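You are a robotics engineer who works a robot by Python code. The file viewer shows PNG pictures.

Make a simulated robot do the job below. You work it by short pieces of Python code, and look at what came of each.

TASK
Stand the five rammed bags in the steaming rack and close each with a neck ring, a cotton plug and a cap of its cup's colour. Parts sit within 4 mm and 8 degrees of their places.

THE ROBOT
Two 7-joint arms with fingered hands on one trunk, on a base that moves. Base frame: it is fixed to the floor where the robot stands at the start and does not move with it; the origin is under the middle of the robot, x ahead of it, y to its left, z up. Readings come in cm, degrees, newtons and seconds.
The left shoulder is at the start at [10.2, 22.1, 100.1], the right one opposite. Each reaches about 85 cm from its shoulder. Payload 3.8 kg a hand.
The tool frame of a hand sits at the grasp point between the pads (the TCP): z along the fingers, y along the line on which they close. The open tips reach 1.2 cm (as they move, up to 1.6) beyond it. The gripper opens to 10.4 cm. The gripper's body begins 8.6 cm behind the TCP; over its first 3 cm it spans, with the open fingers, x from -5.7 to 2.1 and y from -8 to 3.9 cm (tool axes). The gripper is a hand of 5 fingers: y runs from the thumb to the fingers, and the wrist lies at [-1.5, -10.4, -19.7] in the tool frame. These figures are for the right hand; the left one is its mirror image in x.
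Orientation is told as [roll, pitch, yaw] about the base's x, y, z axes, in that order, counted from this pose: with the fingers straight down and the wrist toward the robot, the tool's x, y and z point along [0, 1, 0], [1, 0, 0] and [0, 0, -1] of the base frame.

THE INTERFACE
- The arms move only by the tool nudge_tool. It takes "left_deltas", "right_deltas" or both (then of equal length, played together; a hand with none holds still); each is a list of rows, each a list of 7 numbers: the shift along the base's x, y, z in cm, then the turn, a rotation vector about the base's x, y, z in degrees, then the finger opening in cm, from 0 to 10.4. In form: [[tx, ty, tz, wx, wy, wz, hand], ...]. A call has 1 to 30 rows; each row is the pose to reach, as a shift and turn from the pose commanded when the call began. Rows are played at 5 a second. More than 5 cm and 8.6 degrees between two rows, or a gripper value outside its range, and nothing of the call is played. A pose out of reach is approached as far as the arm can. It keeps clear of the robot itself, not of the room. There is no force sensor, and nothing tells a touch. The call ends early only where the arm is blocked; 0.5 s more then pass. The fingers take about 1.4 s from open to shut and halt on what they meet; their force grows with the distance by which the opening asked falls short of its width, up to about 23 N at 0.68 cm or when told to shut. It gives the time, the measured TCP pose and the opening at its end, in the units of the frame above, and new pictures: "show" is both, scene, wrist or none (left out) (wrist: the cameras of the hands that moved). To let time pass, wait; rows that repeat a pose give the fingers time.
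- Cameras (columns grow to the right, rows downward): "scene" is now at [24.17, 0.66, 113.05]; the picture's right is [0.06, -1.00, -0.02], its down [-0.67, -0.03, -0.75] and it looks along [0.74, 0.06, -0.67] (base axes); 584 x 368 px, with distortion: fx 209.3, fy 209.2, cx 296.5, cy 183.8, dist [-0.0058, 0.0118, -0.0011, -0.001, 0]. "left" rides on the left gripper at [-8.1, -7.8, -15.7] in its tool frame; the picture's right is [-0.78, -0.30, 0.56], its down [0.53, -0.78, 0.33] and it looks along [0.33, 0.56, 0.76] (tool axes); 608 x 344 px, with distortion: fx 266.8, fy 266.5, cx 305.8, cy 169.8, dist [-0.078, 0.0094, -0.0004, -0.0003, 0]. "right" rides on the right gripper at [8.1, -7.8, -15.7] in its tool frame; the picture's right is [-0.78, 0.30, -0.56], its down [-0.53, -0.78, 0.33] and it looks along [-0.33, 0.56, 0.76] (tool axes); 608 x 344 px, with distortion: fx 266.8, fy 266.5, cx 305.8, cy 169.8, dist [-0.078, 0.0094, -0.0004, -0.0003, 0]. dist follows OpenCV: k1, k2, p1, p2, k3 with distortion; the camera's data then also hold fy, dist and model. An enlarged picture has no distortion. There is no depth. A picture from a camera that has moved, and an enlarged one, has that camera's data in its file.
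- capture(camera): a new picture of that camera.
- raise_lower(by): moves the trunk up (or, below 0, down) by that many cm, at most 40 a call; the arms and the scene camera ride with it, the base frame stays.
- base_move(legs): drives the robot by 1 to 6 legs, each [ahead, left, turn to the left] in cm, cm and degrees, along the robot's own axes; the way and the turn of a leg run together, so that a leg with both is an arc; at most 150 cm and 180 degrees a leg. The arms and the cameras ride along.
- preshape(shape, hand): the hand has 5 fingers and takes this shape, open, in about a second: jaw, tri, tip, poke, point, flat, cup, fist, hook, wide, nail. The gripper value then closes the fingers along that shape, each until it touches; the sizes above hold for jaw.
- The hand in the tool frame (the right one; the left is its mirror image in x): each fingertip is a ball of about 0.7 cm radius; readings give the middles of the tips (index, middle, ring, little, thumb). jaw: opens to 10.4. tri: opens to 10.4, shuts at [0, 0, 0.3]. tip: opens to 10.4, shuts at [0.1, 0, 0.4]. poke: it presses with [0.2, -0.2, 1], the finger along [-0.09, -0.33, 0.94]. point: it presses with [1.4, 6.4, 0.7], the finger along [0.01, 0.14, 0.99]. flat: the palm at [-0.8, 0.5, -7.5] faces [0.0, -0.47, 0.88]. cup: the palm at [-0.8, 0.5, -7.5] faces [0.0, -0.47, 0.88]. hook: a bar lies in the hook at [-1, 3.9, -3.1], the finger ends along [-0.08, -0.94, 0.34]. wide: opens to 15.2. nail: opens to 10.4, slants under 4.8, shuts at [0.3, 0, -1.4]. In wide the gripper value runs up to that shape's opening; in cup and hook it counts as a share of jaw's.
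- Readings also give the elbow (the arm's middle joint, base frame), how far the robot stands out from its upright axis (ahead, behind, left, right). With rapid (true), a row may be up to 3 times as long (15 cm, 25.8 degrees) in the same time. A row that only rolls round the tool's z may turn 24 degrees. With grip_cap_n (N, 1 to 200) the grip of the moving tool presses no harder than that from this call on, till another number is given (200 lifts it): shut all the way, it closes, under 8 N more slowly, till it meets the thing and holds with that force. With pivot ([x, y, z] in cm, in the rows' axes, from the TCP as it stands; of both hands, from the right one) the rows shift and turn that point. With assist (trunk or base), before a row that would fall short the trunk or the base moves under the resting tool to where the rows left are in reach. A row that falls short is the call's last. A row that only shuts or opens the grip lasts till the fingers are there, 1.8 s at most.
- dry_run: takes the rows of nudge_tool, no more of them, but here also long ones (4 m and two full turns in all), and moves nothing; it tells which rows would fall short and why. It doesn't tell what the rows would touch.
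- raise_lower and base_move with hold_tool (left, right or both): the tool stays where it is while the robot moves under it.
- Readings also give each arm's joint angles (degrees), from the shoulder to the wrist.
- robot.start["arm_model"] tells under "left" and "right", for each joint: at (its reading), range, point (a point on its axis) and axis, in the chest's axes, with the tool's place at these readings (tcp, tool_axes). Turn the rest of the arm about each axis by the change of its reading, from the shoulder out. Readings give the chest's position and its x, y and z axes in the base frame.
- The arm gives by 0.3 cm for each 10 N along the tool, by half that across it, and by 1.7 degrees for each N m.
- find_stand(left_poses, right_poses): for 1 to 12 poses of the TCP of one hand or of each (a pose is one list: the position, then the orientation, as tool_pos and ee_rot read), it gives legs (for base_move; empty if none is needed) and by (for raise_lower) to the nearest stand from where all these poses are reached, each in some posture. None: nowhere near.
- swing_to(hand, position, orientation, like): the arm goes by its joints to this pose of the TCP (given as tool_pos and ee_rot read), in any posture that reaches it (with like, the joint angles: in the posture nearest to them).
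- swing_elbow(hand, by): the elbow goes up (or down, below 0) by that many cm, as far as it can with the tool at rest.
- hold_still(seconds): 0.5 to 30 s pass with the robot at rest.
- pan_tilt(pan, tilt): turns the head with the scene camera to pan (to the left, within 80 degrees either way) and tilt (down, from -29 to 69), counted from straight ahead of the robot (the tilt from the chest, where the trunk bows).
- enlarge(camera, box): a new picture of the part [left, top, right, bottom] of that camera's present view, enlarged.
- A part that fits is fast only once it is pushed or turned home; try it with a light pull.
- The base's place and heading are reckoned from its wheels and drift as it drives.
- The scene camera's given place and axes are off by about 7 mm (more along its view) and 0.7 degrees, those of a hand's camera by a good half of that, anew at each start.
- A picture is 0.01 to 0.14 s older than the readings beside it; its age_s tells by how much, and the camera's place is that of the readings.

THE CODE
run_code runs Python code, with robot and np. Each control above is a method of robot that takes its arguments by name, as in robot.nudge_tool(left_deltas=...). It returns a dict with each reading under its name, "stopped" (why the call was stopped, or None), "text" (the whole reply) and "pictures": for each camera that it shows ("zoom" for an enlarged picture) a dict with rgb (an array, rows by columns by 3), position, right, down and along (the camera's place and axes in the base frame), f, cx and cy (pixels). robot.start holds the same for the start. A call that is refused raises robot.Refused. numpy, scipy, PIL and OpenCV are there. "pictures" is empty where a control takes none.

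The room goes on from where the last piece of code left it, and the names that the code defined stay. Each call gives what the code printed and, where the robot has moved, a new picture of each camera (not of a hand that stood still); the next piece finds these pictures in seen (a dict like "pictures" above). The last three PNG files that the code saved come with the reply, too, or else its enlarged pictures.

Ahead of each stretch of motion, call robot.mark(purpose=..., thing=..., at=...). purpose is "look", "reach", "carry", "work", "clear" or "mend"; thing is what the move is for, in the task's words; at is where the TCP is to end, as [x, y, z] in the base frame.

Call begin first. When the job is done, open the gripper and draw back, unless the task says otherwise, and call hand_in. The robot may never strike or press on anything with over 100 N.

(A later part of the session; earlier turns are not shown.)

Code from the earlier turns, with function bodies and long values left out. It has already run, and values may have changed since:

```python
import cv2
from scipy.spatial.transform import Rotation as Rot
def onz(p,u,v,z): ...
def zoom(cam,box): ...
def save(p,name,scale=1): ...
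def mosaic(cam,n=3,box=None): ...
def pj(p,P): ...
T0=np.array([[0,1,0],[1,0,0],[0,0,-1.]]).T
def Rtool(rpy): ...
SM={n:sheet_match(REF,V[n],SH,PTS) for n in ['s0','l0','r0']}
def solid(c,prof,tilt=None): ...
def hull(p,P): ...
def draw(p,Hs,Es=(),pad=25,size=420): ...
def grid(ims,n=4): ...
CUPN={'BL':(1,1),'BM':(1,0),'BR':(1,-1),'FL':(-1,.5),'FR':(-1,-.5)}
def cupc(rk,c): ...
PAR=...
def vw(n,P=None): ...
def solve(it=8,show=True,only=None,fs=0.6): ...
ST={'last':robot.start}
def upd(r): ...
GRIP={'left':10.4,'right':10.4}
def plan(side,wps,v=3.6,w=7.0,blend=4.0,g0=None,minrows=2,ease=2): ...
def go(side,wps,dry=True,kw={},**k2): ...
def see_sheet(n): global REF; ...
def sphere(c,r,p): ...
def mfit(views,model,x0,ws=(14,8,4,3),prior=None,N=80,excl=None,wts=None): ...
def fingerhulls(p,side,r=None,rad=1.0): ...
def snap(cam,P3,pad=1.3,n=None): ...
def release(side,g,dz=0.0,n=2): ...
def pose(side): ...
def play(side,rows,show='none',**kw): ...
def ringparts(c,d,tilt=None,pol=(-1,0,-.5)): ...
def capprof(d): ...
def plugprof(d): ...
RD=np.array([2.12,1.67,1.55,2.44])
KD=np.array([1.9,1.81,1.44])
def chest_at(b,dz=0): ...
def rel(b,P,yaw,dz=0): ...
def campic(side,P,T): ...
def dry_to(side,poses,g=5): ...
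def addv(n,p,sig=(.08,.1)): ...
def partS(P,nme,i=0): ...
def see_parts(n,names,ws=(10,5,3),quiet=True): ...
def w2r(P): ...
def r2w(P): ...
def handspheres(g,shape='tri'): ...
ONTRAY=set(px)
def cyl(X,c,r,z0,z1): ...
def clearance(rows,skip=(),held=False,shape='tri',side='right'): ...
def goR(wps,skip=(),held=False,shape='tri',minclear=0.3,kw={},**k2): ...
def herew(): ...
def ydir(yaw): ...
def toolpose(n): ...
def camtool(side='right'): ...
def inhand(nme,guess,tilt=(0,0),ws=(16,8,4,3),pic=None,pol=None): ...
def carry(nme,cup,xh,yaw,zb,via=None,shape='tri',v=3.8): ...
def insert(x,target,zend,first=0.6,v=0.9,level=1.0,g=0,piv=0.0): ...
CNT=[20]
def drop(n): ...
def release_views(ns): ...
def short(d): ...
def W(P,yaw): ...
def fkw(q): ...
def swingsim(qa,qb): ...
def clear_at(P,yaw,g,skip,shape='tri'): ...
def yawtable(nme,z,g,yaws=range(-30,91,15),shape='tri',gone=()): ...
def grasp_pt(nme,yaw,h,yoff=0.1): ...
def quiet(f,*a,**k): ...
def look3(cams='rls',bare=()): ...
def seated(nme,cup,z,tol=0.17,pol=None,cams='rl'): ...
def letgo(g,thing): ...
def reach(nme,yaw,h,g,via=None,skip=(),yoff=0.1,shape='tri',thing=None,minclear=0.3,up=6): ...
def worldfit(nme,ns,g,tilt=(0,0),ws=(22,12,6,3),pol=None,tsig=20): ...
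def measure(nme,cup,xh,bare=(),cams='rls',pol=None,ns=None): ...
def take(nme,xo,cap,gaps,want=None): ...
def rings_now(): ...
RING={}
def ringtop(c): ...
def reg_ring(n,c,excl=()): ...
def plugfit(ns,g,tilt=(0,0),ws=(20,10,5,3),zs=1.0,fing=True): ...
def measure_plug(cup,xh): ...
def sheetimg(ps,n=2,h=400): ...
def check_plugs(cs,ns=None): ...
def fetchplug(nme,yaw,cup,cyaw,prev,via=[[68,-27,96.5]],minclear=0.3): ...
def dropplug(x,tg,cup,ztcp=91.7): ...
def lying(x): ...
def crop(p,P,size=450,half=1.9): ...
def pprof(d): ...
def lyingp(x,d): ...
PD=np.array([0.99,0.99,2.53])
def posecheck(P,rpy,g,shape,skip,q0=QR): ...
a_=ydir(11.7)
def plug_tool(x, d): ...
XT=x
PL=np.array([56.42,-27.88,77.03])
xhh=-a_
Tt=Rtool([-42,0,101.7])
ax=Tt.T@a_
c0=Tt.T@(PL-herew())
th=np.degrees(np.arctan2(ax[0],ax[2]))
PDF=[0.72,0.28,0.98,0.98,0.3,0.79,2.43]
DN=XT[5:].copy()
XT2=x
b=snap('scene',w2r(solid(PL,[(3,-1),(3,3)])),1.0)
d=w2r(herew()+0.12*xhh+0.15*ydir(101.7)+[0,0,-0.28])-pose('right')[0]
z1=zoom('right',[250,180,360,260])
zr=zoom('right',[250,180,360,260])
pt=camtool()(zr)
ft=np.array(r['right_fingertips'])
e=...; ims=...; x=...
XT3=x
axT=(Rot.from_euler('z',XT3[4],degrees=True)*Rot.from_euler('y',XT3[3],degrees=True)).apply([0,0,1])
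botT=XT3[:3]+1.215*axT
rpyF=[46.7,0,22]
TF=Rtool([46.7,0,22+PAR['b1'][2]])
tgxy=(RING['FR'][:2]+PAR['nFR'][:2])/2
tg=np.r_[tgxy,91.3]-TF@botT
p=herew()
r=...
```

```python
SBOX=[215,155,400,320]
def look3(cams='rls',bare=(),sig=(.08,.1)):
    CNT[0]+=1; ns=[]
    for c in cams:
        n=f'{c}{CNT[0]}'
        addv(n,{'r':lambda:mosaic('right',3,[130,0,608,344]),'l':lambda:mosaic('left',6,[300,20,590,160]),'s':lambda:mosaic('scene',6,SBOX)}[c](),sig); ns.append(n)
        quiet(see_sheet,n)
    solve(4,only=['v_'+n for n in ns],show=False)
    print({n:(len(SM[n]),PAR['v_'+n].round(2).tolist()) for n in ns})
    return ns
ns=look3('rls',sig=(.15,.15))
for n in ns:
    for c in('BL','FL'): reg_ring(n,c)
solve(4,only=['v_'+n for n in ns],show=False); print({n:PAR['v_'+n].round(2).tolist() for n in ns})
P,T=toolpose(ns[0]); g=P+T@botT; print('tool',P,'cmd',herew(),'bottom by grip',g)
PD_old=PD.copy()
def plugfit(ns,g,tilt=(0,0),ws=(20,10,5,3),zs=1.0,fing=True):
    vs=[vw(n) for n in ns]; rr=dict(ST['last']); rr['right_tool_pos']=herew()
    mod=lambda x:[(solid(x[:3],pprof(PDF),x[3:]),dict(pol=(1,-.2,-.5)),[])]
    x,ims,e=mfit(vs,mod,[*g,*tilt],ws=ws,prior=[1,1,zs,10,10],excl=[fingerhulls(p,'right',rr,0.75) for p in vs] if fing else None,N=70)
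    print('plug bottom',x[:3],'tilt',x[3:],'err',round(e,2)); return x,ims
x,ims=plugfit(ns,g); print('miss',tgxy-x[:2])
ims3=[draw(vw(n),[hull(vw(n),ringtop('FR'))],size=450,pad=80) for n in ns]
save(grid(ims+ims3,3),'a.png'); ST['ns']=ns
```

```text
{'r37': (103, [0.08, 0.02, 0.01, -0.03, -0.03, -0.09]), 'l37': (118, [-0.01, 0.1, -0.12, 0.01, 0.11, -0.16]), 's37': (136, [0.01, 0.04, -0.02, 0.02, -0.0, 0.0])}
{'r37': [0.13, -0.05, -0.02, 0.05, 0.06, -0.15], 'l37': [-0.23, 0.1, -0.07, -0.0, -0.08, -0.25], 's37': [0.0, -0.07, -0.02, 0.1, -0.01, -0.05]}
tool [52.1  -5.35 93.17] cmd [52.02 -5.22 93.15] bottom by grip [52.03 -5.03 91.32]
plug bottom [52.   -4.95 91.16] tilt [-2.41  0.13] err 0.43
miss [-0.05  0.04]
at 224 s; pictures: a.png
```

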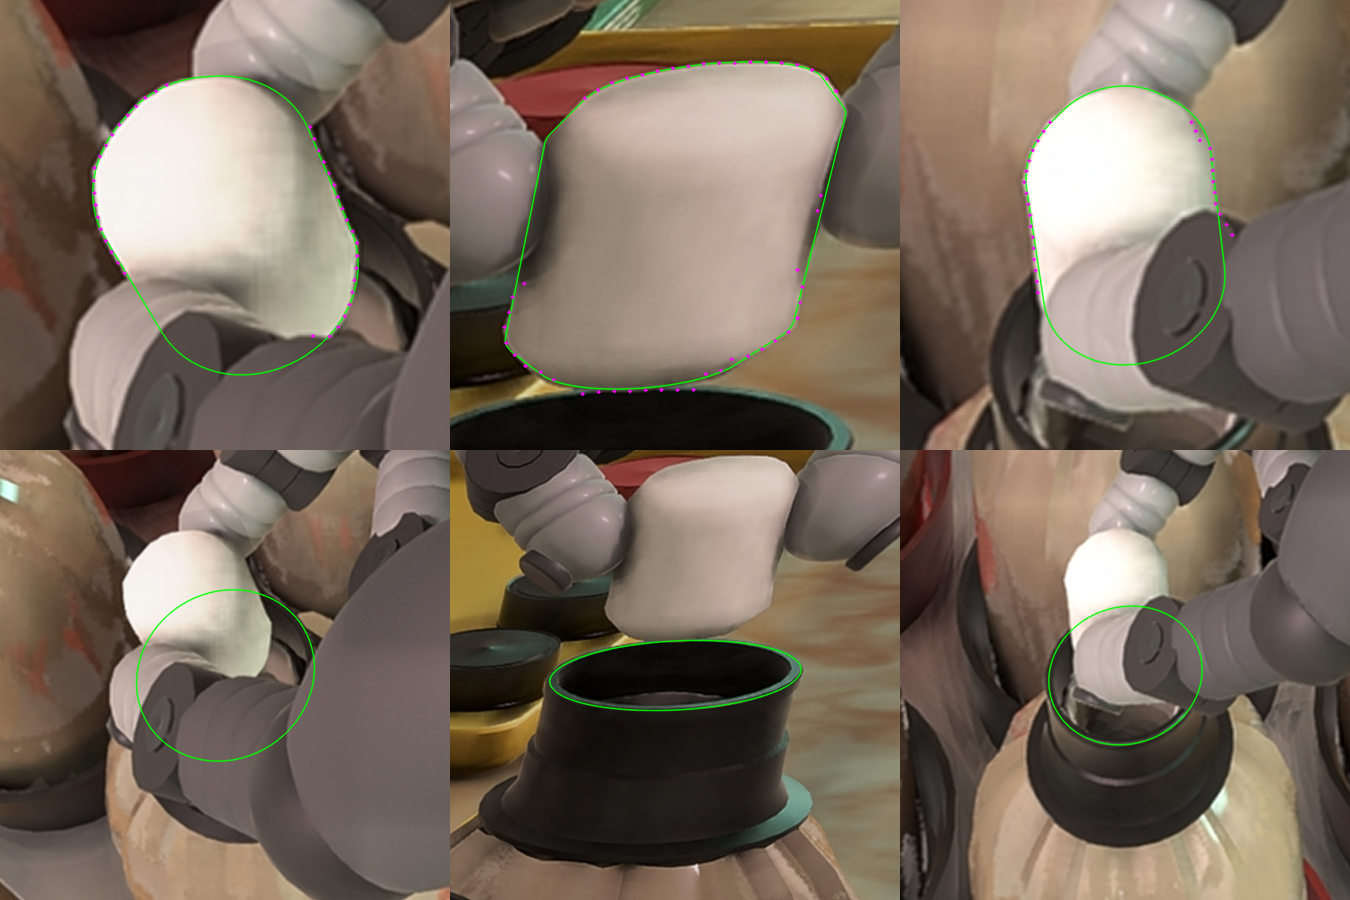

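```python
release_views(ST['ns'])
r=insert(x,tgxy,x[2]-1.68,level=0.6,g=1.15)
robot.mark(purpose='clear',thing='cotton plug',at=list(pose('right')[0]+[0,0,5]))
r=release('right',3.4,0,n=3)
c=snap('left',w2r(solid([*tgxy,88.5],[(2.5,0),(2.5,5)])),1.1); d=zoom('right',[230,165,362,270])
save(sheetimg([c,d]),'b.png')
```

```text
shift [-0.05 -0.01 -1.69] rpy [48.01 -0.63 21.99]
right t 225.3 cmd [52.01 -5.41 91.46] pos [52.11, -5.68, 91.41] rot [48.2, -0.5, 21.8] gap 1.88 rows 3 q [ 17.  16. -32. 123.  29. -64.  54.]
right t 227.2 cmd [52.01 -5.41 91.46] pos [52.12, -5.67, 91.38] rot [48.1, -0.5, 21.7] gap 3.62 rows 3 q [ 16.  16. -32. 123.  29. -64.  54.]
at 227 s; pictures: scene, right, b.png
```

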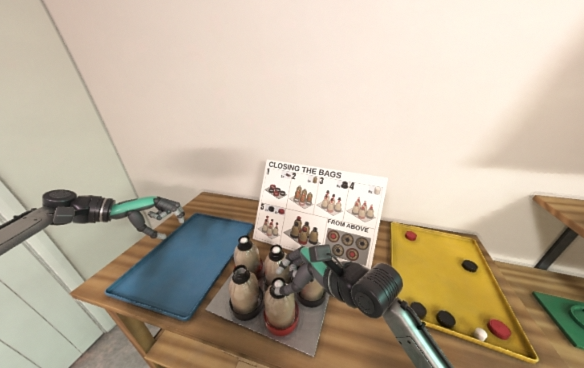

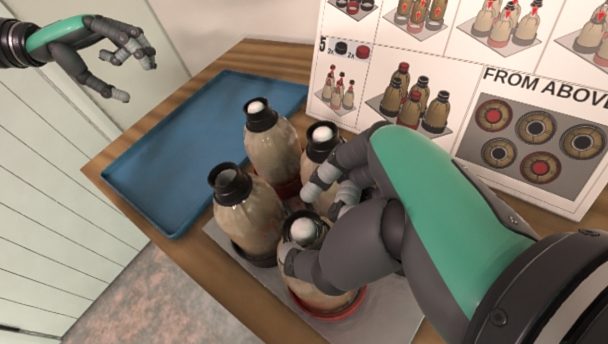

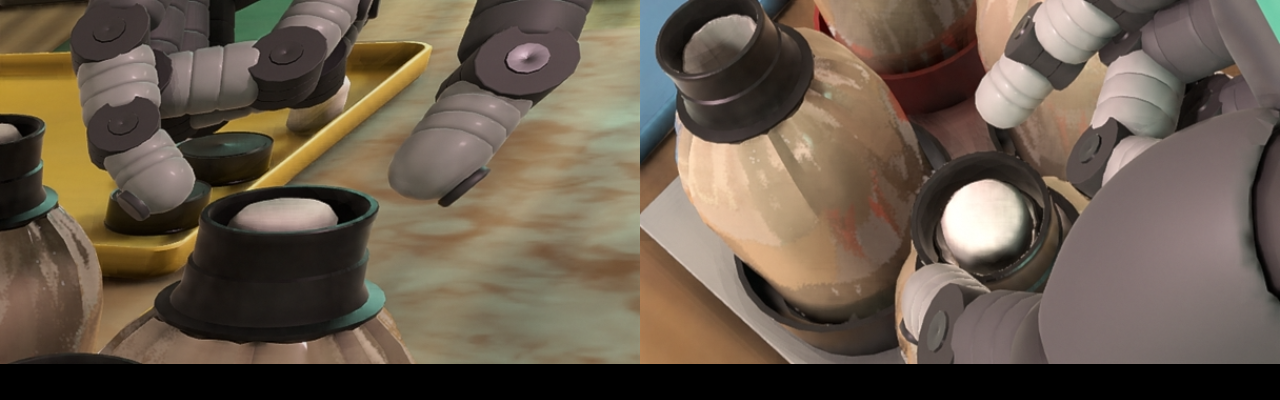

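```python
def rimedges(n,zs):
    p=vw(n); return p
ims=[]
# outline of the tray's front rim: try lines at a given x offset and height in three views
for n in('r2','s12','r3'):
    p=vw(n); im=p['rgb'].copy()
    ims.append((n,p,im))
def line(p,im,A,B,col): 
    a,b=pj(p,[A,B]); cv2.line(im,tuple(np.int32(a*16)),tuple(np.int32(b*16)),col,1,cv2.LINE_AA,4)
# rim centre line from the steep view
p=vw('r2'); pts=[(150+u/1.4,500+v/1.4) for u,v in((250,290),(450,470),(650,650),(830,825))]
for z in(77.0,77.4,77.8): print(z,[onz(p,u,v,z)[:2].round(2).tolist() for u,v in pts])
out=[]
for n,p,im in ims:
    for z,col in((77.0,(255,0,0)),(77.4,(0,255,0)),(77.8,(0,0,255))):
        A=onz(vw('r2'),*pts[0],z);B=onz(vw('r2'),*pts[-1],z); line(p,im,A,B,col)
    q=dict(p);q['rgb']=im; out.append(crop(q,[63.2,-38,77.3],size=600,half=5))
save(grid(out,3),'a.png')
```

```text
77.0 [[63.18, -34.09], [63.42, -41.36], [63.68, -49.15], [63.66, -56.89]]
77.4 [[63.07, -34.17], [63.31, -41.38], [63.57, -49.09], [63.54, -56.76]]
77.8 [[62.96, -34.25], [63.2, -41.39], [63.45, -49.03], [63.43, -56.62]]
at 227 s; pictures: a.png
```

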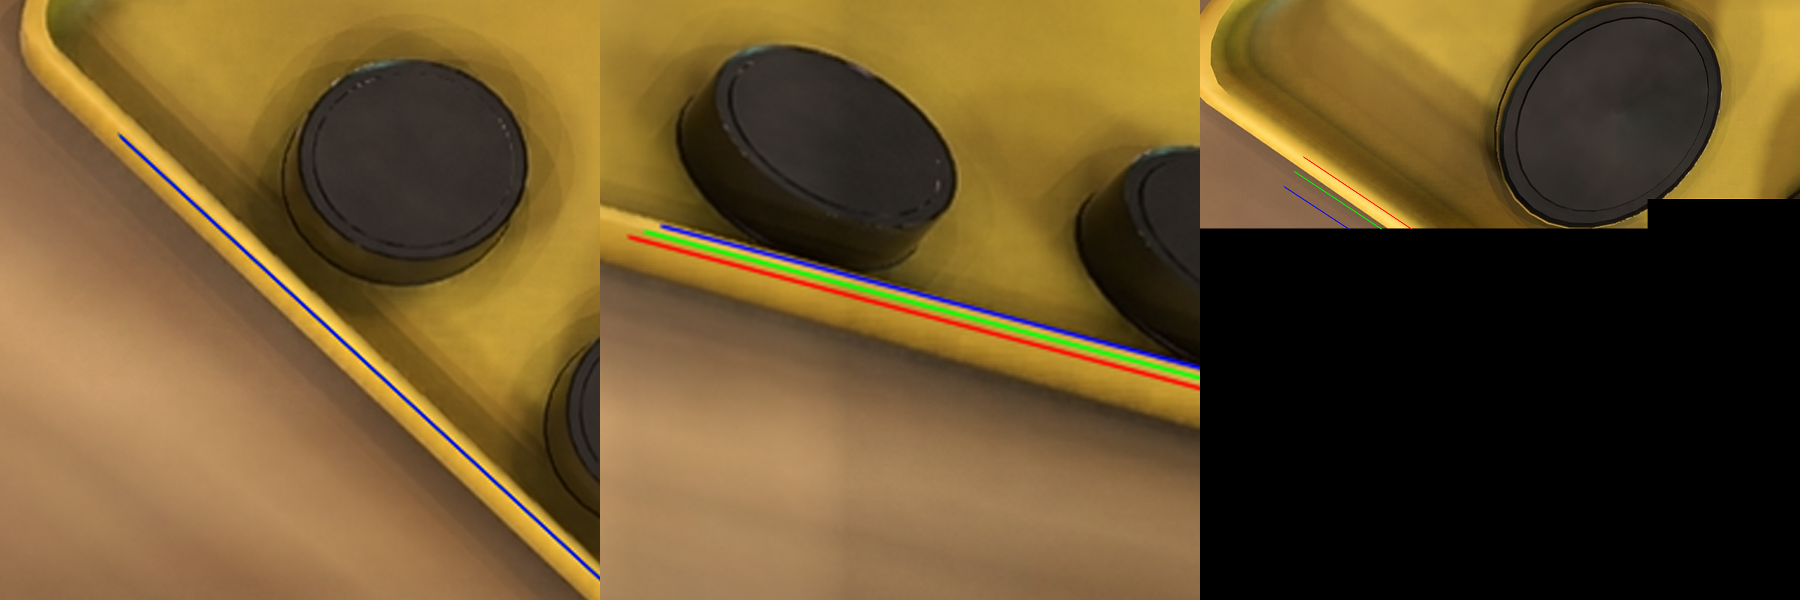

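```python
_clear0=clearance
def clearance(rows,skip=(),held=False,shape='tri',side='right'):
    out=_clear0(rows,skip,held,shape); p0,R0=pose(side); best=99
    A=np.array([63.05,-31.5,77.15]);B=np.array([63.75,-58,77.15])
    rr=np.vstack([np.r_[np.zeros(6),GRIP[side]],rows]); t=np.linspace(0,len(rr)-1,3*len(rr))
    for row in np.stack([np.interp(t,np.arange(len(rr)),rr[:,j]) for j in range(7)],1):
        S=handspheres(max(row[6],2.5 if held else 0),shape); T=(Rot.from_rotvec(np.radians(row[3:6]))*R0).as_matrix()@T0; X=r2w(p0+row[:3]+S[:,:3]@T.T)
        u=np.clip((X-A)@(B-A)/((B-A)@(B-A)),0,1); best=min(best,(np.linalg.norm(X-A-u[:,None]*(B-A),axis=1)-S[:,3]-0.28).min())
    return sorted(out+[('rim',round(float(best),1))],key=lambda a:a[1])[:4]
QR=np.array([50,45,-45,100,80,-70,0.])
yawtable('P1',78.35,3.4,yaws=(70,80,90,100),shape='tip')
yaw=88; tg=grasp_pt('P1',yaw,2.12,0.05)+0.05*ydir(yaw-90); p=herew()
robot.mark(purpose='reach',thing='cotton plug',at=list(w2r(tg)))
r=goR([(p+[0,-0.5,5.5],[42,0,26],3.4),([59,-28,95],[15,0,62],3.4),(tg+[0,0,7],[0,0,yaw],3.4),(tg,[0,0,yaw],3.4)],skip=['P1','FR'],shape='tip',v=4.0,w=7.5,blend=[3,7,3.5],ease=3,minclear=0.2); print(r['right_elbow'],r['right_fingertips'])
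```

```text
P1 [ 64.78 -49.75  78.35]
   70 [('rim', -0.1), ('K2', 1.3)] ik 0.0 48 [  9.  83. -27.  96. 116. -44. -65.]
   80 [('rim', 0.2), ('K2', 1.3)] ik 0.0 52 [ 12.  76. -23.  91. 112. -56. -73.]
   90 [('rim', 0.4), ('K2', 1.5)] ik 0.0 48 [ 18.  72. -24.  87. 110. -67. -81.]
   100 [('rim', 0.1), ('D1', 1.1)] ik 0.0 40 [ 25.  68. -28.  82. 108. -75. -89.]
clear [('rim', 0.5), ('BR', 1.0), ('K2', 1.5), ('D1', 1.5)]
right t 231.4 cmd [ 64.41 -50.11  78.38] pos [64.34, -50.21, 78.39] rot [0.2, 0.2, 87.7] gap 3.63 rows 18 q [  9.  50.   5.  87.  85. -85. -77.]
[32.93, -64.85, 98.14] [[0.1, 2.45, 0.35], [-0.91, -0.38, -4.69], [-2.55, -0.74, -5.54], [-3.61, -0.77, -6.22], [0.02, -2.43, 0.31]]
at 231 s; pictures: scene, right
```

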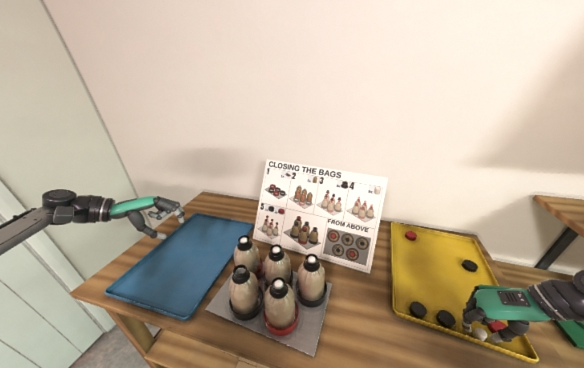

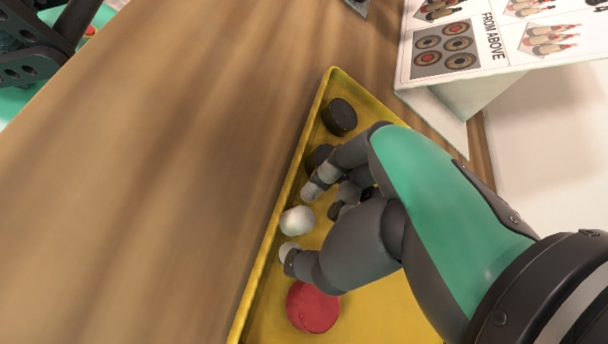

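```python
def partmodel(nme,c,tilt=None):
    if nme[0]=='R': return ringparts(c,RD,tilt)
    if nme[0]=='P': return [(solid(c,pprof(PDF),tilt),dict(pol=(0.2,0,-1)),[])]
    return [(solid(c,capprof(KD),tilt),dict(pol=(-1,0,-.5) if nme[0]=='K' else (-.5,.7,-.7)),[])]
xo,im0=inhand('P1',[0.05,0.05,-2.12]); save(im0,'b.png'); save(zoom('right',[230,165,362,270]),'c.png')
ns=look3('ls',sig=(.15,.15)); check_plugs(['BR','BM','BL','FR'],ns); release_views(ns)
```

```text
in hand: bottom [ 0.09  0.11 -1.93] tilt [-1.55 -1.07] err 0.26
{'l38': (118, [-0.01, 0.1, -0.12, 0.01, 0.11, -0.16]), 's38': (147, [0.01, 0.05, -0.02, 0.02, 0.0, 0.01])}
BR ring [61.12 -9.8  87.85 -1.18 -0.79] vs cup [0.08 0.18] | plug bottom [61.09 -9.83 87.81] top under rim -0.05 0.41
BM ring [60.89  0.01 87.86 -0.57 -0.73] vs cup [-0.02  0.  ] | plug bottom [61.01  0.05 87.62] top under rim 0.14 0.32
BL ring [60.84  9.92 87.86 -0.81 -0.62] vs cup [ 0.04 -0.07] | plug bottom [60.78  9.97 87.85] top under rim -0.07 0.31
FR ring [51.96 -4.93 87.83 -0.54 -0.47] vs cup [-0.03  0.16] | plug bottom [52.45 -4.69 87.07] top under rim 0.67 0.35
at 231 s; pictures: b.png, c.png, a.png
```

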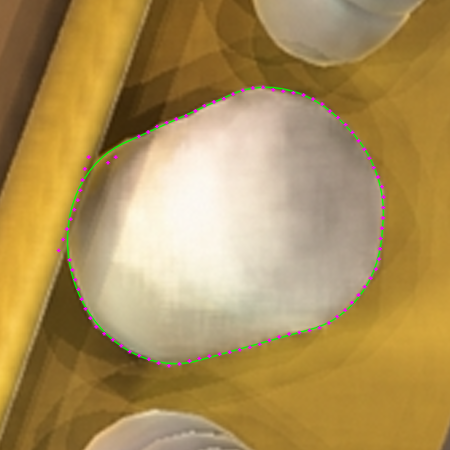

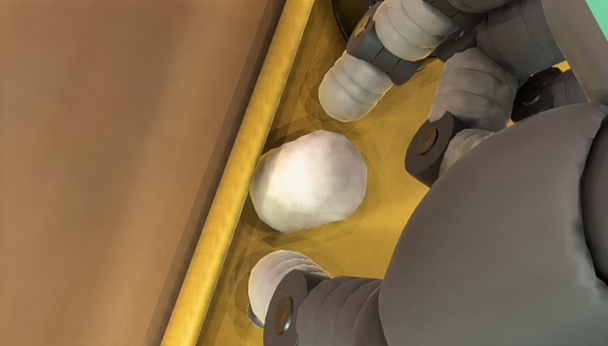

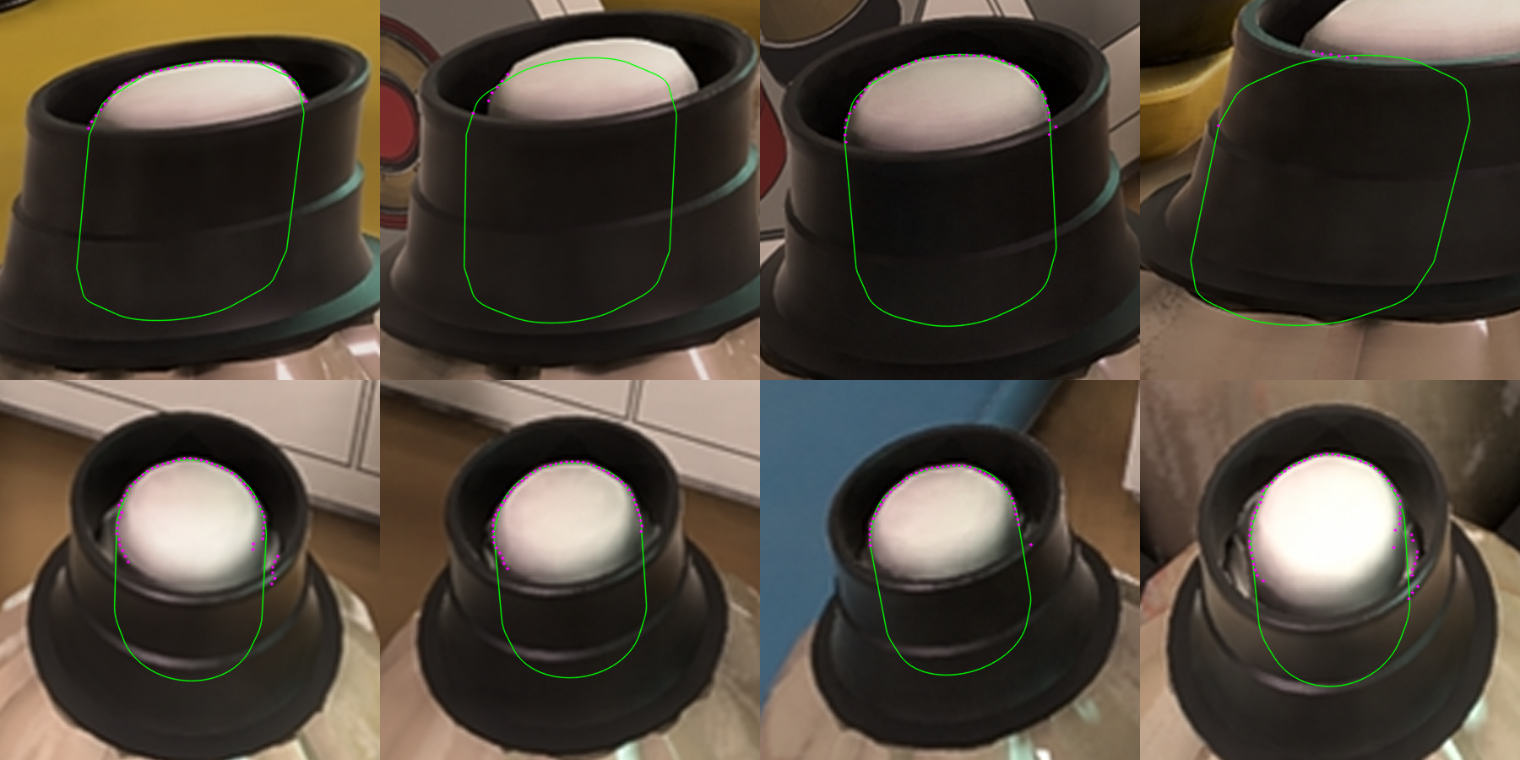

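```python
def check_plugs(cs,ns=None):
    own=ns is None; ns=ns or look3('ls',sig=(.15,.15)); ims=[]; vs=[vw(n) for n in ns]
    for c in cs:
        x,im,e=mfit(vs,lambda x:ringparts(x[:3],RD,x[3:],pol=(-1,0,0)),[*RING[c][:3],0,0],ws=(10,6,3),prior=[1,1,1,10,10],N=70); RING[c]=x
        def mod(y): return [(solid(y[:3],pprof(PDF)),dict(pol=(1,0,0),thr=3.0,keep=lambda q,nn:nn[1]<0.0),[])]
        y,im2,e2=mfit(vs,mod,[*x[:2],87.87],ws=(14,8,5,3),prior=[.3,.3,1],N=110)
        print(c,'ring',x,'vs cup',x[:2]-cupc(PAR['rack'],c)[:2],'| plug bottom',y,'vs ring',y-x[:3],round(e2,2))
        ims+=[cv2.resize(i,(340,340)) for i in im2]
    save(grid(ims[0::2]+ims[1::2],max(len(cs),2)),'a.png')
    if own: release_views(ns)
check_plugs(['BR','BM','BL','FR'])
r=play('right',np.array([[0,0,0,0,0,0,1.15]]),grip_cap_n=5); print([r['right_fingertips'][i] for i in(0,4)]); assert 1.4<r['right_finger_gap']<2.1
save(zoom('right',[250,180,360,260]),'b.png')
def carry(nme,cup,xh,yaw,zb,via=None,shape='tri',v=3.8,g=0,tgxy=None,w=7):
    p=herew(); Rz=Rot.from_euler('z',yaw+PAR['b1'][2],degrees=True)
    tg=np.r_[RING[cup][:2] if tgxy is None else tgxy,zb]-Rz.apply(xh[:3])
    robot.mark(purpose='carry',thing={'R':'neck ring','P':'cotton plug','K':'black cap','D':'red cap'}[nme[0]],at=list(w2r(tg-[0,0,2])))
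    ONTRAY.discard(nme)
    y0=pose('right')[1].as_euler('xyz',degrees=True)[2]
    pts=[p+[0,0,6.5]]+[np.array(a,float) for a in via]; u=(pts[-1]-tg)[:2]; u/=np.linalg.norm(u)
    pts+=[tg+np.r_[1.0*u,3.0],tg]
    L=np.r_[0,np.cumsum([np.linalg.norm(b-a) for a,b in zip(pts[:-2],pts[1:-1])])]; ys=list(y0+(yaw-y0)*L/L[-1])+[yaw]
    return goR([(a,[0,0,y],g) for a,y in zip(pts,ys)],skip=[cup],held=True,shape=shape,v=v,w=w,blend=[3.2]+[9]*len(via)+[3],ease=3,minclear=-1.2)
xh=np.array([0.05,0.05,-2.05,0,0])
r=carry('P1','FL',xh,60,91.25,via=[[57,-20,96.5]],shape='tip',v=3.2,g=1.15)
```

```text
{'l39': (118, [-0.01, 0.1, -0.12, 0.01, 0.11, -0.16]), 's39': (147, [0.01, 0.05, -0.02, 0.02, 0.0, 0.01])}
BR ring [61.12 -9.8  87.85 -1.18 -0.79] vs cup [0.08 0.18] | plug bottom [61.09 -9.83 87.85] vs ring [-0.03 -0.03  0.  ] 0.16
BM ring [60.89  0.01 87.85 -0.63 -0.71] vs cup [-0.02  0.  ] | plug bottom [60.84 -0.04 87.86] vs ring [-0.05 -0.05  0.01] 0.16
BL ring [60.84  9.92 87.86 -0.81 -0.61] vs cup [ 0.04 -0.07] | plug bottom [60.78  9.97 87.87] vs ring [-0.06  0.05  0.01] 0.16
FR ring [51.96 -4.93 87.83 -0.61 -0.52] vs cup [-0.03  0.16] | plug bottom [51.99 -4.95 87.85] vs ring [ 0.03 -0.02  0.02] 0.2
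right t 232.5 cmd [ 64.41 -50.11  78.38] pos [64.35, -50.22, 78.41] rot [0.2, 0.2, 87.7] gap 1.88 rows 1 q [  9.  50.   5.  87.  85. -85. -77.]
[[0.15, 1.45, 0.43], [0.0, -1.45, 0.15]]
clear [('rim', 0.5), ('D1', 1.7), ('K2', 1.9), ('FR', 3.0)]
right t 237.8 cmd [52.07  4.87 93.3 ] pos [52.19, 4.9, 93.35] rot [0.3, 0.2, 59.9] gap 1.83 rows 24 q [ 60.   0. -58.  93.  33. -84.  26.]
at 238 s; pictures: scene, right, a.png, b.png
```

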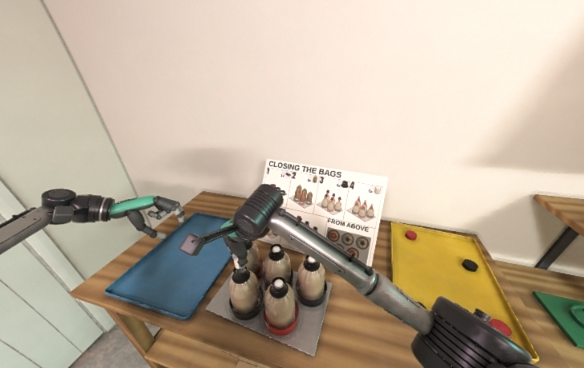

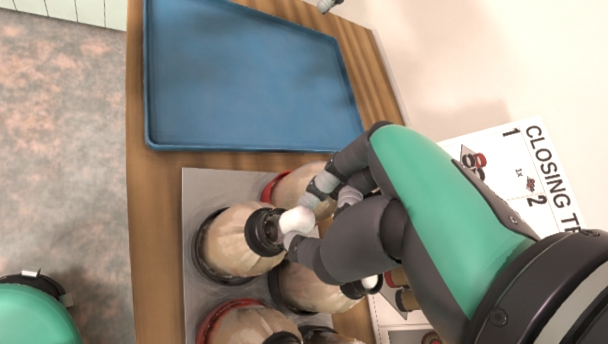

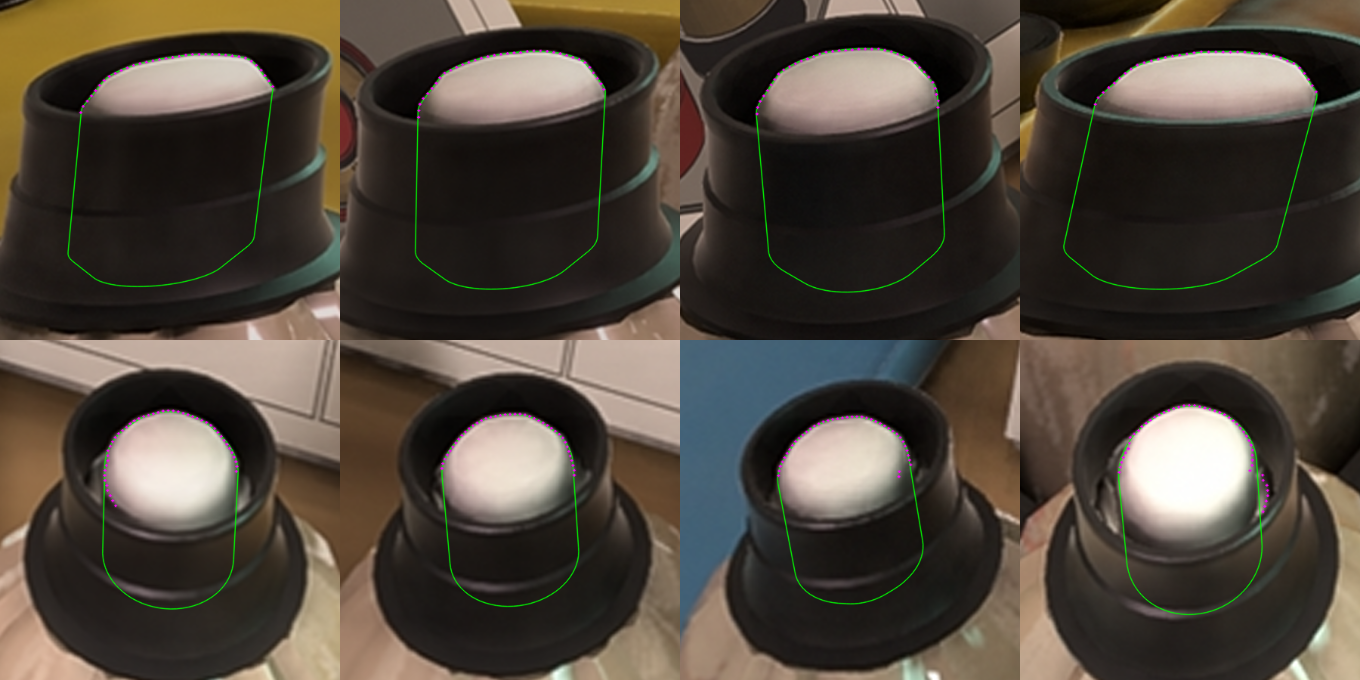

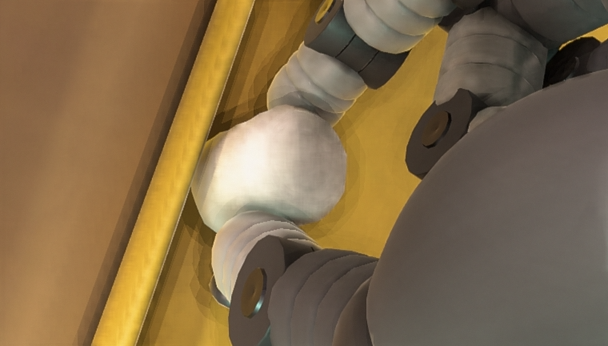

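```python
def measure_plug(cup,xh):
    ns=look3('rls',sig=(.15,.15)); p=vw(ns[0]); rr=dict(ST['last']); rr['right_tool_pos']=herew()
    P,T=toolpose(ns[0]); g=P+T@T0.T@xh[:3]
    reg_ring(ns[0],cup,fingerhulls(p,'right',rr,0.9)+[hull(p,solid(g,plugprof(PD)))]); solve(4,only=['v_'+ns[0]],show=False)
    P,T=toolpose(ns[0]); g=P+T@T0.T@xh[:3]; print('tool',P,'cmd',herew())
    x,ims=plugfit(ns,g); tg=(RING[cup][:2]+PAR['n'+cup][:2])/2; print('target',tg,'miss',tg-x[:2],'in hand',(T@T0.T).T@(x[:3]-P))
    ims3=[draw(vw(n),[hull(vw(n),ringtop(cup))],size=450,pad=80) for n in ns]
    save(grid(ims+ims3,3),'a.png'); ST['ns']=ns; return x,tg
x,tg=measure_plug('FL',xh)
```

```text
{'r40': (11, [0.12, -0.02, -0.03, -0.03, -0.1, 0.01]), 'l40': (120, [0.01, 0.1, -0.13, 0.0, 0.12, -0.17]), 's40': (106, [0.01, 0.03, -0.04, 0.03, 0.0, 0.01])}
tool [52.1   5.08 93.28] cmd [51.93  5.05 93.3 ]
plug bottom [52.07  5.18 91.23] tilt [-0.25 -0.55] err 0.41
target [51.91  5.09] miss [-0.16 -0.09] in hand [ 0.09  0.07 -2.05]
at 238 s; pictures: a.png
```

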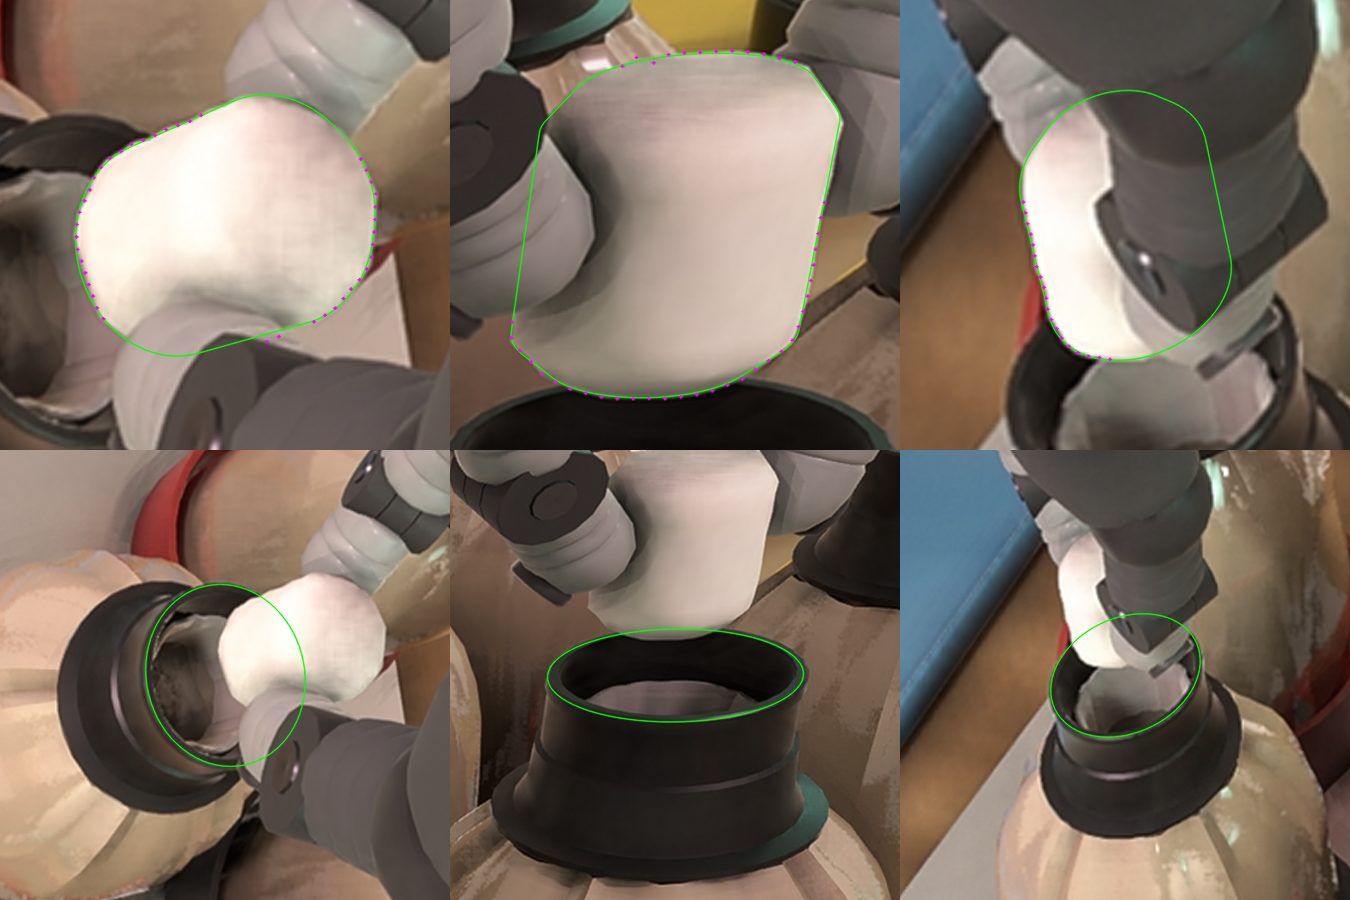

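```python
def dropplug(x,tg,cup,ztcp=91.7,g=0):
    zt=toolpose(ST['ns'][0])[0][2]; release_views(ST['ns'])
    r=insert(x,tg,x[2]-(zt-ztcp),level=0.6,g=g)
    robot.mark(purpose='clear',thing='cotton plug',at=list(pose('right')[0]+[0,0,5]))
    r=release('right',3.4,0,n=3)
    c=snap('left',w2r(solid([*tg,88.5],[(2.5,0),(2.5,5)])),1.1); d=zoom('right',[230,165,362,270])
    save(sheetimg([c,d]),'b.png')
dropplug(x,tg,'FL',91.55,g=1.15)
yawtable('K1',77.6,5.2,yaws=(50,60,70,80,90,105,120)); yawtable('K2',77.6,5.2,yaws=(50,60,70,80,90),gone=['K1']); yawtable('D1',77.6,5.2,yaws=(0,15,30,45,60),gone=['K1','K2'])
yawtable('K3',77.6,5.2,yaws=(-30,-15,0,15)); yawtable('D2',77.6,5.2,yaws=(-15,0,15,30))
```

```text
shift [-0.15 -0.09 -1.73] rpy [ 0.36  0.03 60.  ]
right t 238.7 cmd [51.92  4.78 91.57] pos [52.02, 4.75, 91.62] rot [0.4, 0.2, 59.9] gap 1.84 rows 3 q [ 58.   1. -59.  93.  32. -82.  26.]
right t 240.6 cmd [51.92  4.78 91.57] pos [52.03, 4.73, 91.64] rot [0.3, 0.2, 59.9] gap 3.55 rows 3 q [ 58.   1. -59.  93.  32. -82.  26.]
K1 [ 66.12 -37.35  77.6 ]
   50 [('rim', -0.2), ('K2', 1.3)] ik 0.0 37 [ 27.  69. -41. 107.  67. -41.  -4.]
   60 [('rim', 0.2), ('K2', 0.7)] ik 0.0 41 [ 27.  67. -40. 103.  79. -44. -23.]
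   70 [('K2', 0.1), ('rim', 0.7)] ik 0.0 45 [ 29.  65. -38.  99.  87. -50. -40.]
   80 [('K2', -0.2), ('rim', 1.3)] ik 0.0 50 [ 31.  61. -37.  94.  92. -57. -53.]
   90 [('K2', -0.2), ('rim', 1.1)] ik 0.0 51 [ 34.  58. -38.  89.  95. -64. -65.]
   105 [('K2', -0.1), ('rim', 0.3)] ik 0.0 40 [ 41.  54. -42.  82.  98. -75. -79.]
   120 [('rim', -0.5), ('K2', 0.7)] ik 0.0 31 [ 48.  51. -48.  75. 100. -84. -93.]
K2 [ 66.16 -43.52  77.6 ]
   50 [('rim', -0.3), ('D1', 6.3)] ik 0.0 39 [ 20.  78. -37. 105.  82. -34. -17.]
   60 [('rim', 0.1), ('D1', 5.5)] ik 0.0 43 [ 20.  75. -34. 101.  93. -40. -36.]
   70 [('rim', 0.6), ('D1', 4.8)] ik 0.0 48 [ 21.  71. -32.  96.  98. -49. -51.]
   80 [('rim', 1.1), ('D1', 4.3)] ik 0.0 52 [ 23.  67. -31.  92. 100. -58. -63.]
   90 [('rim', 1.0), ('D1', 3.9)] ik 0.0 49 [ 28.  64. -32.  87. 101. -66. -73.]
D1 [ 68.28 -54.55  77.6 ]
   0 [('rim', 0.1), ('K3', 12.2)] ik 0.0 35 [ 16.  90. -42. 109.  38. -36.  67.]
   15 [('rim', 0.2), ('K3', 12.1)] ik 0.0 39 [ 15.  91. -42. 105.  54. -24.  41.]
   30 [('rim', 0.4), ('K3', 12.3)] ik 0.0 44 [ 14.  91. -40. 100.  88. -21.  -5.]
   45 [('rim', 0.9), ('K3', 12.0)] ik 0.0 50 [ 12.  87. -34.  94. 113. -29. -44.]
   60 [('rim', 1.6), ('K3', 12.0)] ik 0.0 49 [  8.  79. -22.  86. 115. -46. -63.]
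K3 [ 87.14 -53.96  77.6 ]
   -30 [('D1', 11.9), ('wall', 13.2)] ik 0.0 55 [ 53.  45. -43.  57.  28. -60.  57.]
   -15 [('D1', 11.2), ('wall', 12.9)] ik 0.0 56 [ 51.  48. -42.  58.  38. -52.  40.]
   0 [('D1', 10.9), ('wall', 12.9)] ik 0.0 54 [ 50.  49. -40.  56.  51. -47.  16.]
   15 [('D1', 11.1), ('D2', 12.2)] ik 0.0 47 [ 52.  48. -38.  49.  66. -46. -13.]
D2 [ 95.41 -37.92  77.6 ]
   -15 [('sheet', 1.9), ('wall', 3.0)] ik 2.5 15 [ 74.  17. -61.  17.  36. -44.  43.]
   0 [('sheet', 1.7), ('wall', 3.0)] ik 2.5 4 [ 77.  14. -62.   6.  57. -36.  12.]
   15 [('wall', 3.0), ('sheet', 3.4)] ik 3.2 6 [ 76.  17. -59.   8.  73. -36. -15.]
   30 [('wall', 2.5), ('sheet', 6.0)] ik 3.7 8 [ 75.  20. -54.  10.  82. -39. -39.]
at 241 s; pictures: scene, right, b.png
```

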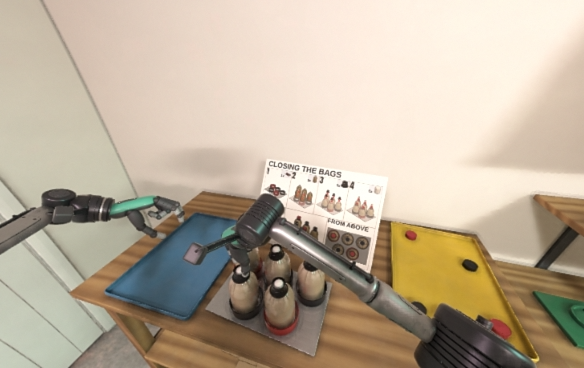

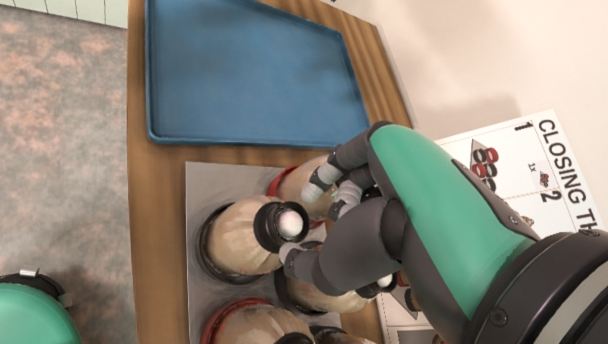

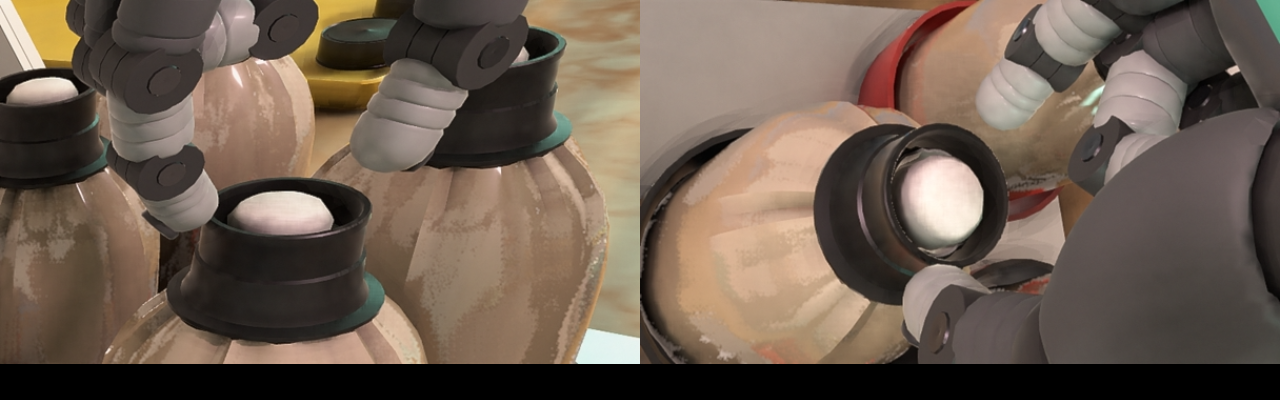

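```python
yawtable('K2',77.6,4.6,yaws=(55,60,65,70,75,80))
yaw=66; tg=grasp_pt('K2',yaw,1.35,0.1); p=herew()
robot.mark(purpose='reach',thing='black cap',at=list(w2r(tg)))
r=goR([(p+[0,0,5.5],[0,0,60],4.0),([60,-22,96],[0,0,64],7),(tg+[0,0,11],[0,0,yaw],9),(tg+[0,0,8],[0,0,yaw],9.5)],skip=['FL'],shape='tip',v=4.2,blend=[3,8,3],ease=3)
r=upd(robot.preshape(shape='tri',hand='right')); GRIP['right']=10.4
rows=plan('right',[(w2r(tg+[0,0,3.2]),None,4.7),(w2r(tg),None,4.7)],v=1.3,blend=0.1,ease=1); print(rows[:,[2,6]].T)
cl=clearance(rows,['K2']); print(cl); assert cl[0][1]>0.25
rows[:,6]=4.7
r=play('right',rows); print(r['right_fingertips'])
```

```text
K2 [ 66.16 -43.52  77.6 ]
   55 [('rim', -0.0), ('K1', 0.6)] ik 0.0 41 [ 20.  77. -36. 103.  88. -37. -27.]
   60 [('rim', 0.2), ('K1', 0.4)] ik 0.0 43 [ 20.  75. -34. 101.  93. -40. -36.]
   65 [('K1', 0.3), ('rim', 0.4)] ik 0.0 45 [ 20.  73. -33.  99.  96. -44. -44.]
   70 [('K1', 0.2), ('rim', 0.7)] ik 0.0 48 [ 21.  71. -32.  96.  98. -49. -51.]
   75 [('K1', 0.2), ('rim', 0.9)] ik 0.0 50 [ 22.  69. -31.  94. 100. -53. -57.]
   80 [('K1', 0.2), ('rim', 1.2)] ik 0.0 52 [ 23.  67. -31.  92. 100. -58. -63.]
clear [('FR', 4.1), ('BR', 4.3), ('BL', 5.4), ('BM', 5.5)]
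right t 244.4 cmd [ 65.77 -43.94  85.61] pos [65.72, -43.93, 85.47] rot [-0.1, 0.2, 65.6] gap 9.38 rows 17 q [  8.  69.  -6. 105.  90. -61. -38.]
[[-0.57 -1.71 -2.86 -4.   -5.14 -6.29 -7.43 -8.  ]
 [ 9.72  8.36  7.01  5.65  4.7   4.7   4.7   4.7 ]]
[('K1', 0.3), ('rim', 0.4), ('D1', 5.1), ('sheet', 14.6)]
right t 247.3 cmd [ 65.77 -43.94  77.61] pos [65.85, -43.96, 77.64] rot [0.0, 0.3, 65.6] gap 4.68 rows 8 q [  8.  62. -12.  98.  85. -56. -45.]
[[0.83, 2.96, 0.39], [-0.87, 3.04, 0.4], [-2.46, -0.65, -5.57], [-3.59, -0.81, -6.24], [-0.02, -3.19, 0.24]]
at 247 s; pictures: scene, right
```

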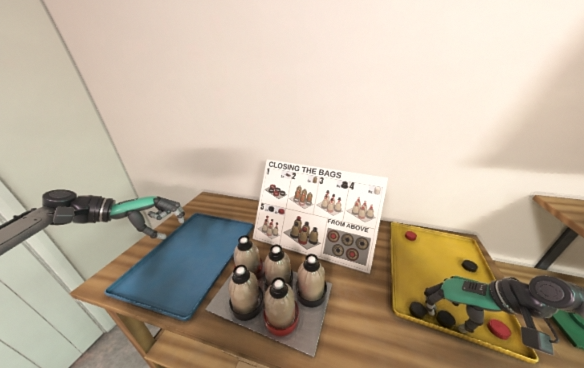

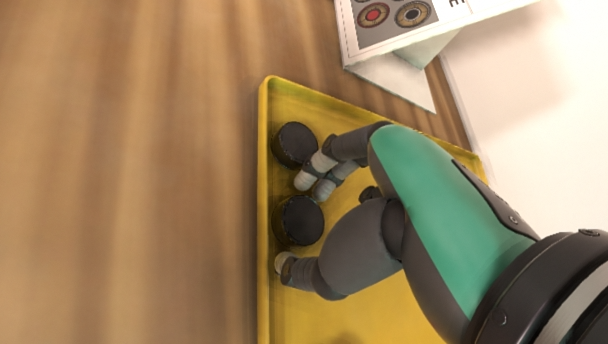

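```python
xo,im0=inhand('K2',[0.1,0,-1.35]); save(im0,'a.png',1.5); save(zoom('right',[200,130,400,300]),'b.png',1.5)
```

```text
in hand: bottom [ 0.14 -0.03 -1.41] tilt [0.17 0.16] err 0.24
at 247 s; pictures: a.png, b.png
```

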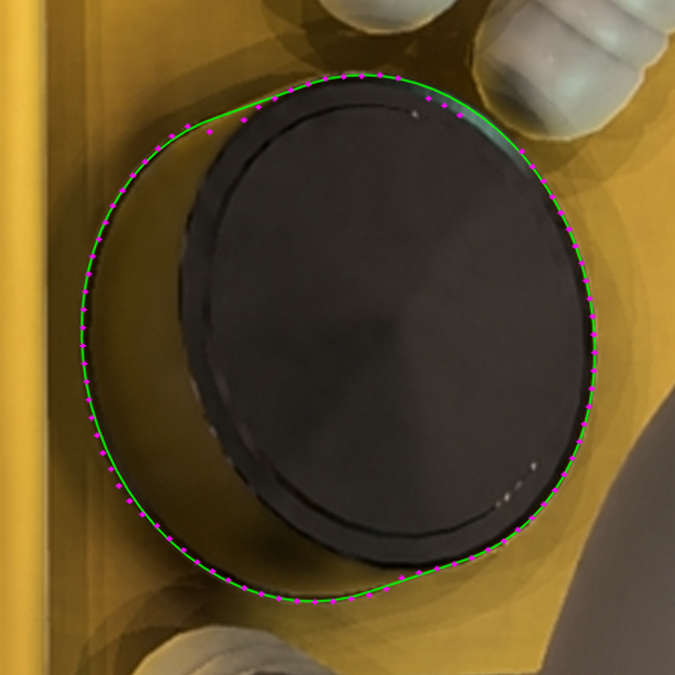

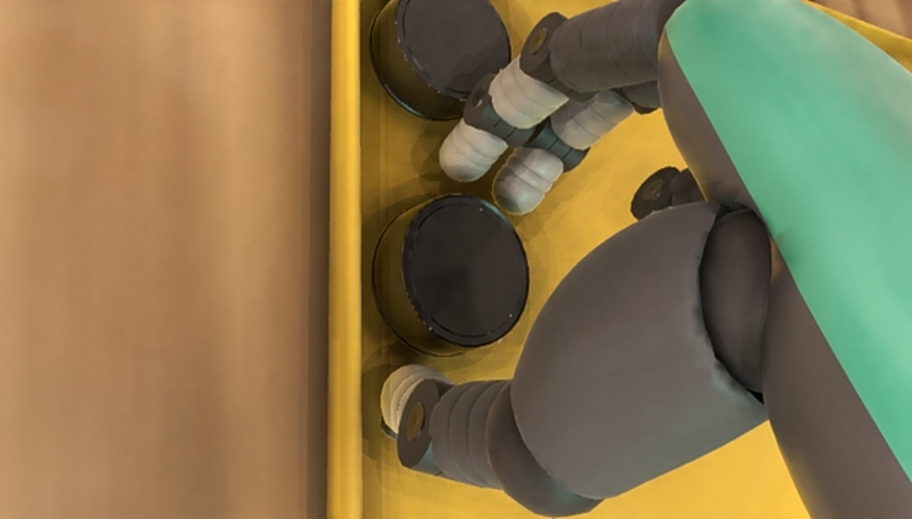

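```python
check_plugs(list(CUPN))
def takecap(nme,xo,want=(0.12,0,-1.3),g=2.2):
    e=xo[:3]-np.array(want); d=pose('right')[1].apply(np.where(np.abs(e)>0.08,e,0)); assert np.linalg.norm(d)<0.5
    rows=[[*d,0,0,0,g]] if not d.any() else [[*d,0,0,0,GRIP['right']-0.4],[*d,0,0,0,g]]
    r=play('right',np.array(rows,float),grip_cap_n=10); print([r['right_fingertips'][i] for i in(0,1,4)])
    xh,im=inhand(nme,xo[:3]-pose('right')[1].inv().apply(d),pol=(-1,0,0) if nme[0]=='K' else None); save(im,'b.png'); assert 2.7<r['right_finger_gap']<3.7; return xh
xh=takecap('K2',xo)
```

```text
{'l41': (118, [-0.0, 0.1, -0.11, 0.0, 0.11, -0.16]), 's41': (147, [0.01, 0.05, -0.02, 0.02, -0.0, 0.01])}
BL ring [60.84  9.92 87.86 -0.81 -0.54] vs cup [ 0.04 -0.07] | plug bottom [60.78  9.97 87.87] vs ring [-0.06  0.05  0.01] 0.17
BM ring [60.9   0.01 87.85 -0.67 -0.61] vs cup [-0.02  0.  ] | plug bottom [60.84 -0.04 87.86] vs ring [-0.06 -0.05  0.01] 0.17
BR ring [61.12 -9.8  87.85 -1.19 -0.78] vs cup [0.08 0.18] | plug bottom [61.09 -9.83 87.85] vs ring [-0.03 -0.03  0.  ] 0.16
FL ring [51.9   5.11 87.83  0.08  0.11] vs cup [0.03 0.22] | plug bottom [51.99  5.05 87.86] vs ring [ 0.09 -0.06  0.02] 0.22
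FR ring [51.96 -4.93 87.83 -0.61 -0.46] vs cup [-0.03  0.16] | plug bottom [51.99 -4.95 87.85] vs ring [ 0.03 -0.02  0.02] 0.23
right t 248.4 cmd [ 65.77 -43.94  77.5 ] pos [65.9, -44.03, 77.56] rot [-0.1, 0.2, 65.6] gap 3.35 rows 2 q [  8.  61. -12.  98.  85. -56. -45.]
[[0.95, 2.44, 0.42], [-0.94, 2.44, 0.31], [-0.12, -2.26, 0.37]]
in hand: bottom [ 0.35  0.   -1.4 ] tilt [-0.7  -2.65] err 0.4
at 248 s; pictures: scene, right, a.png, b.png
```

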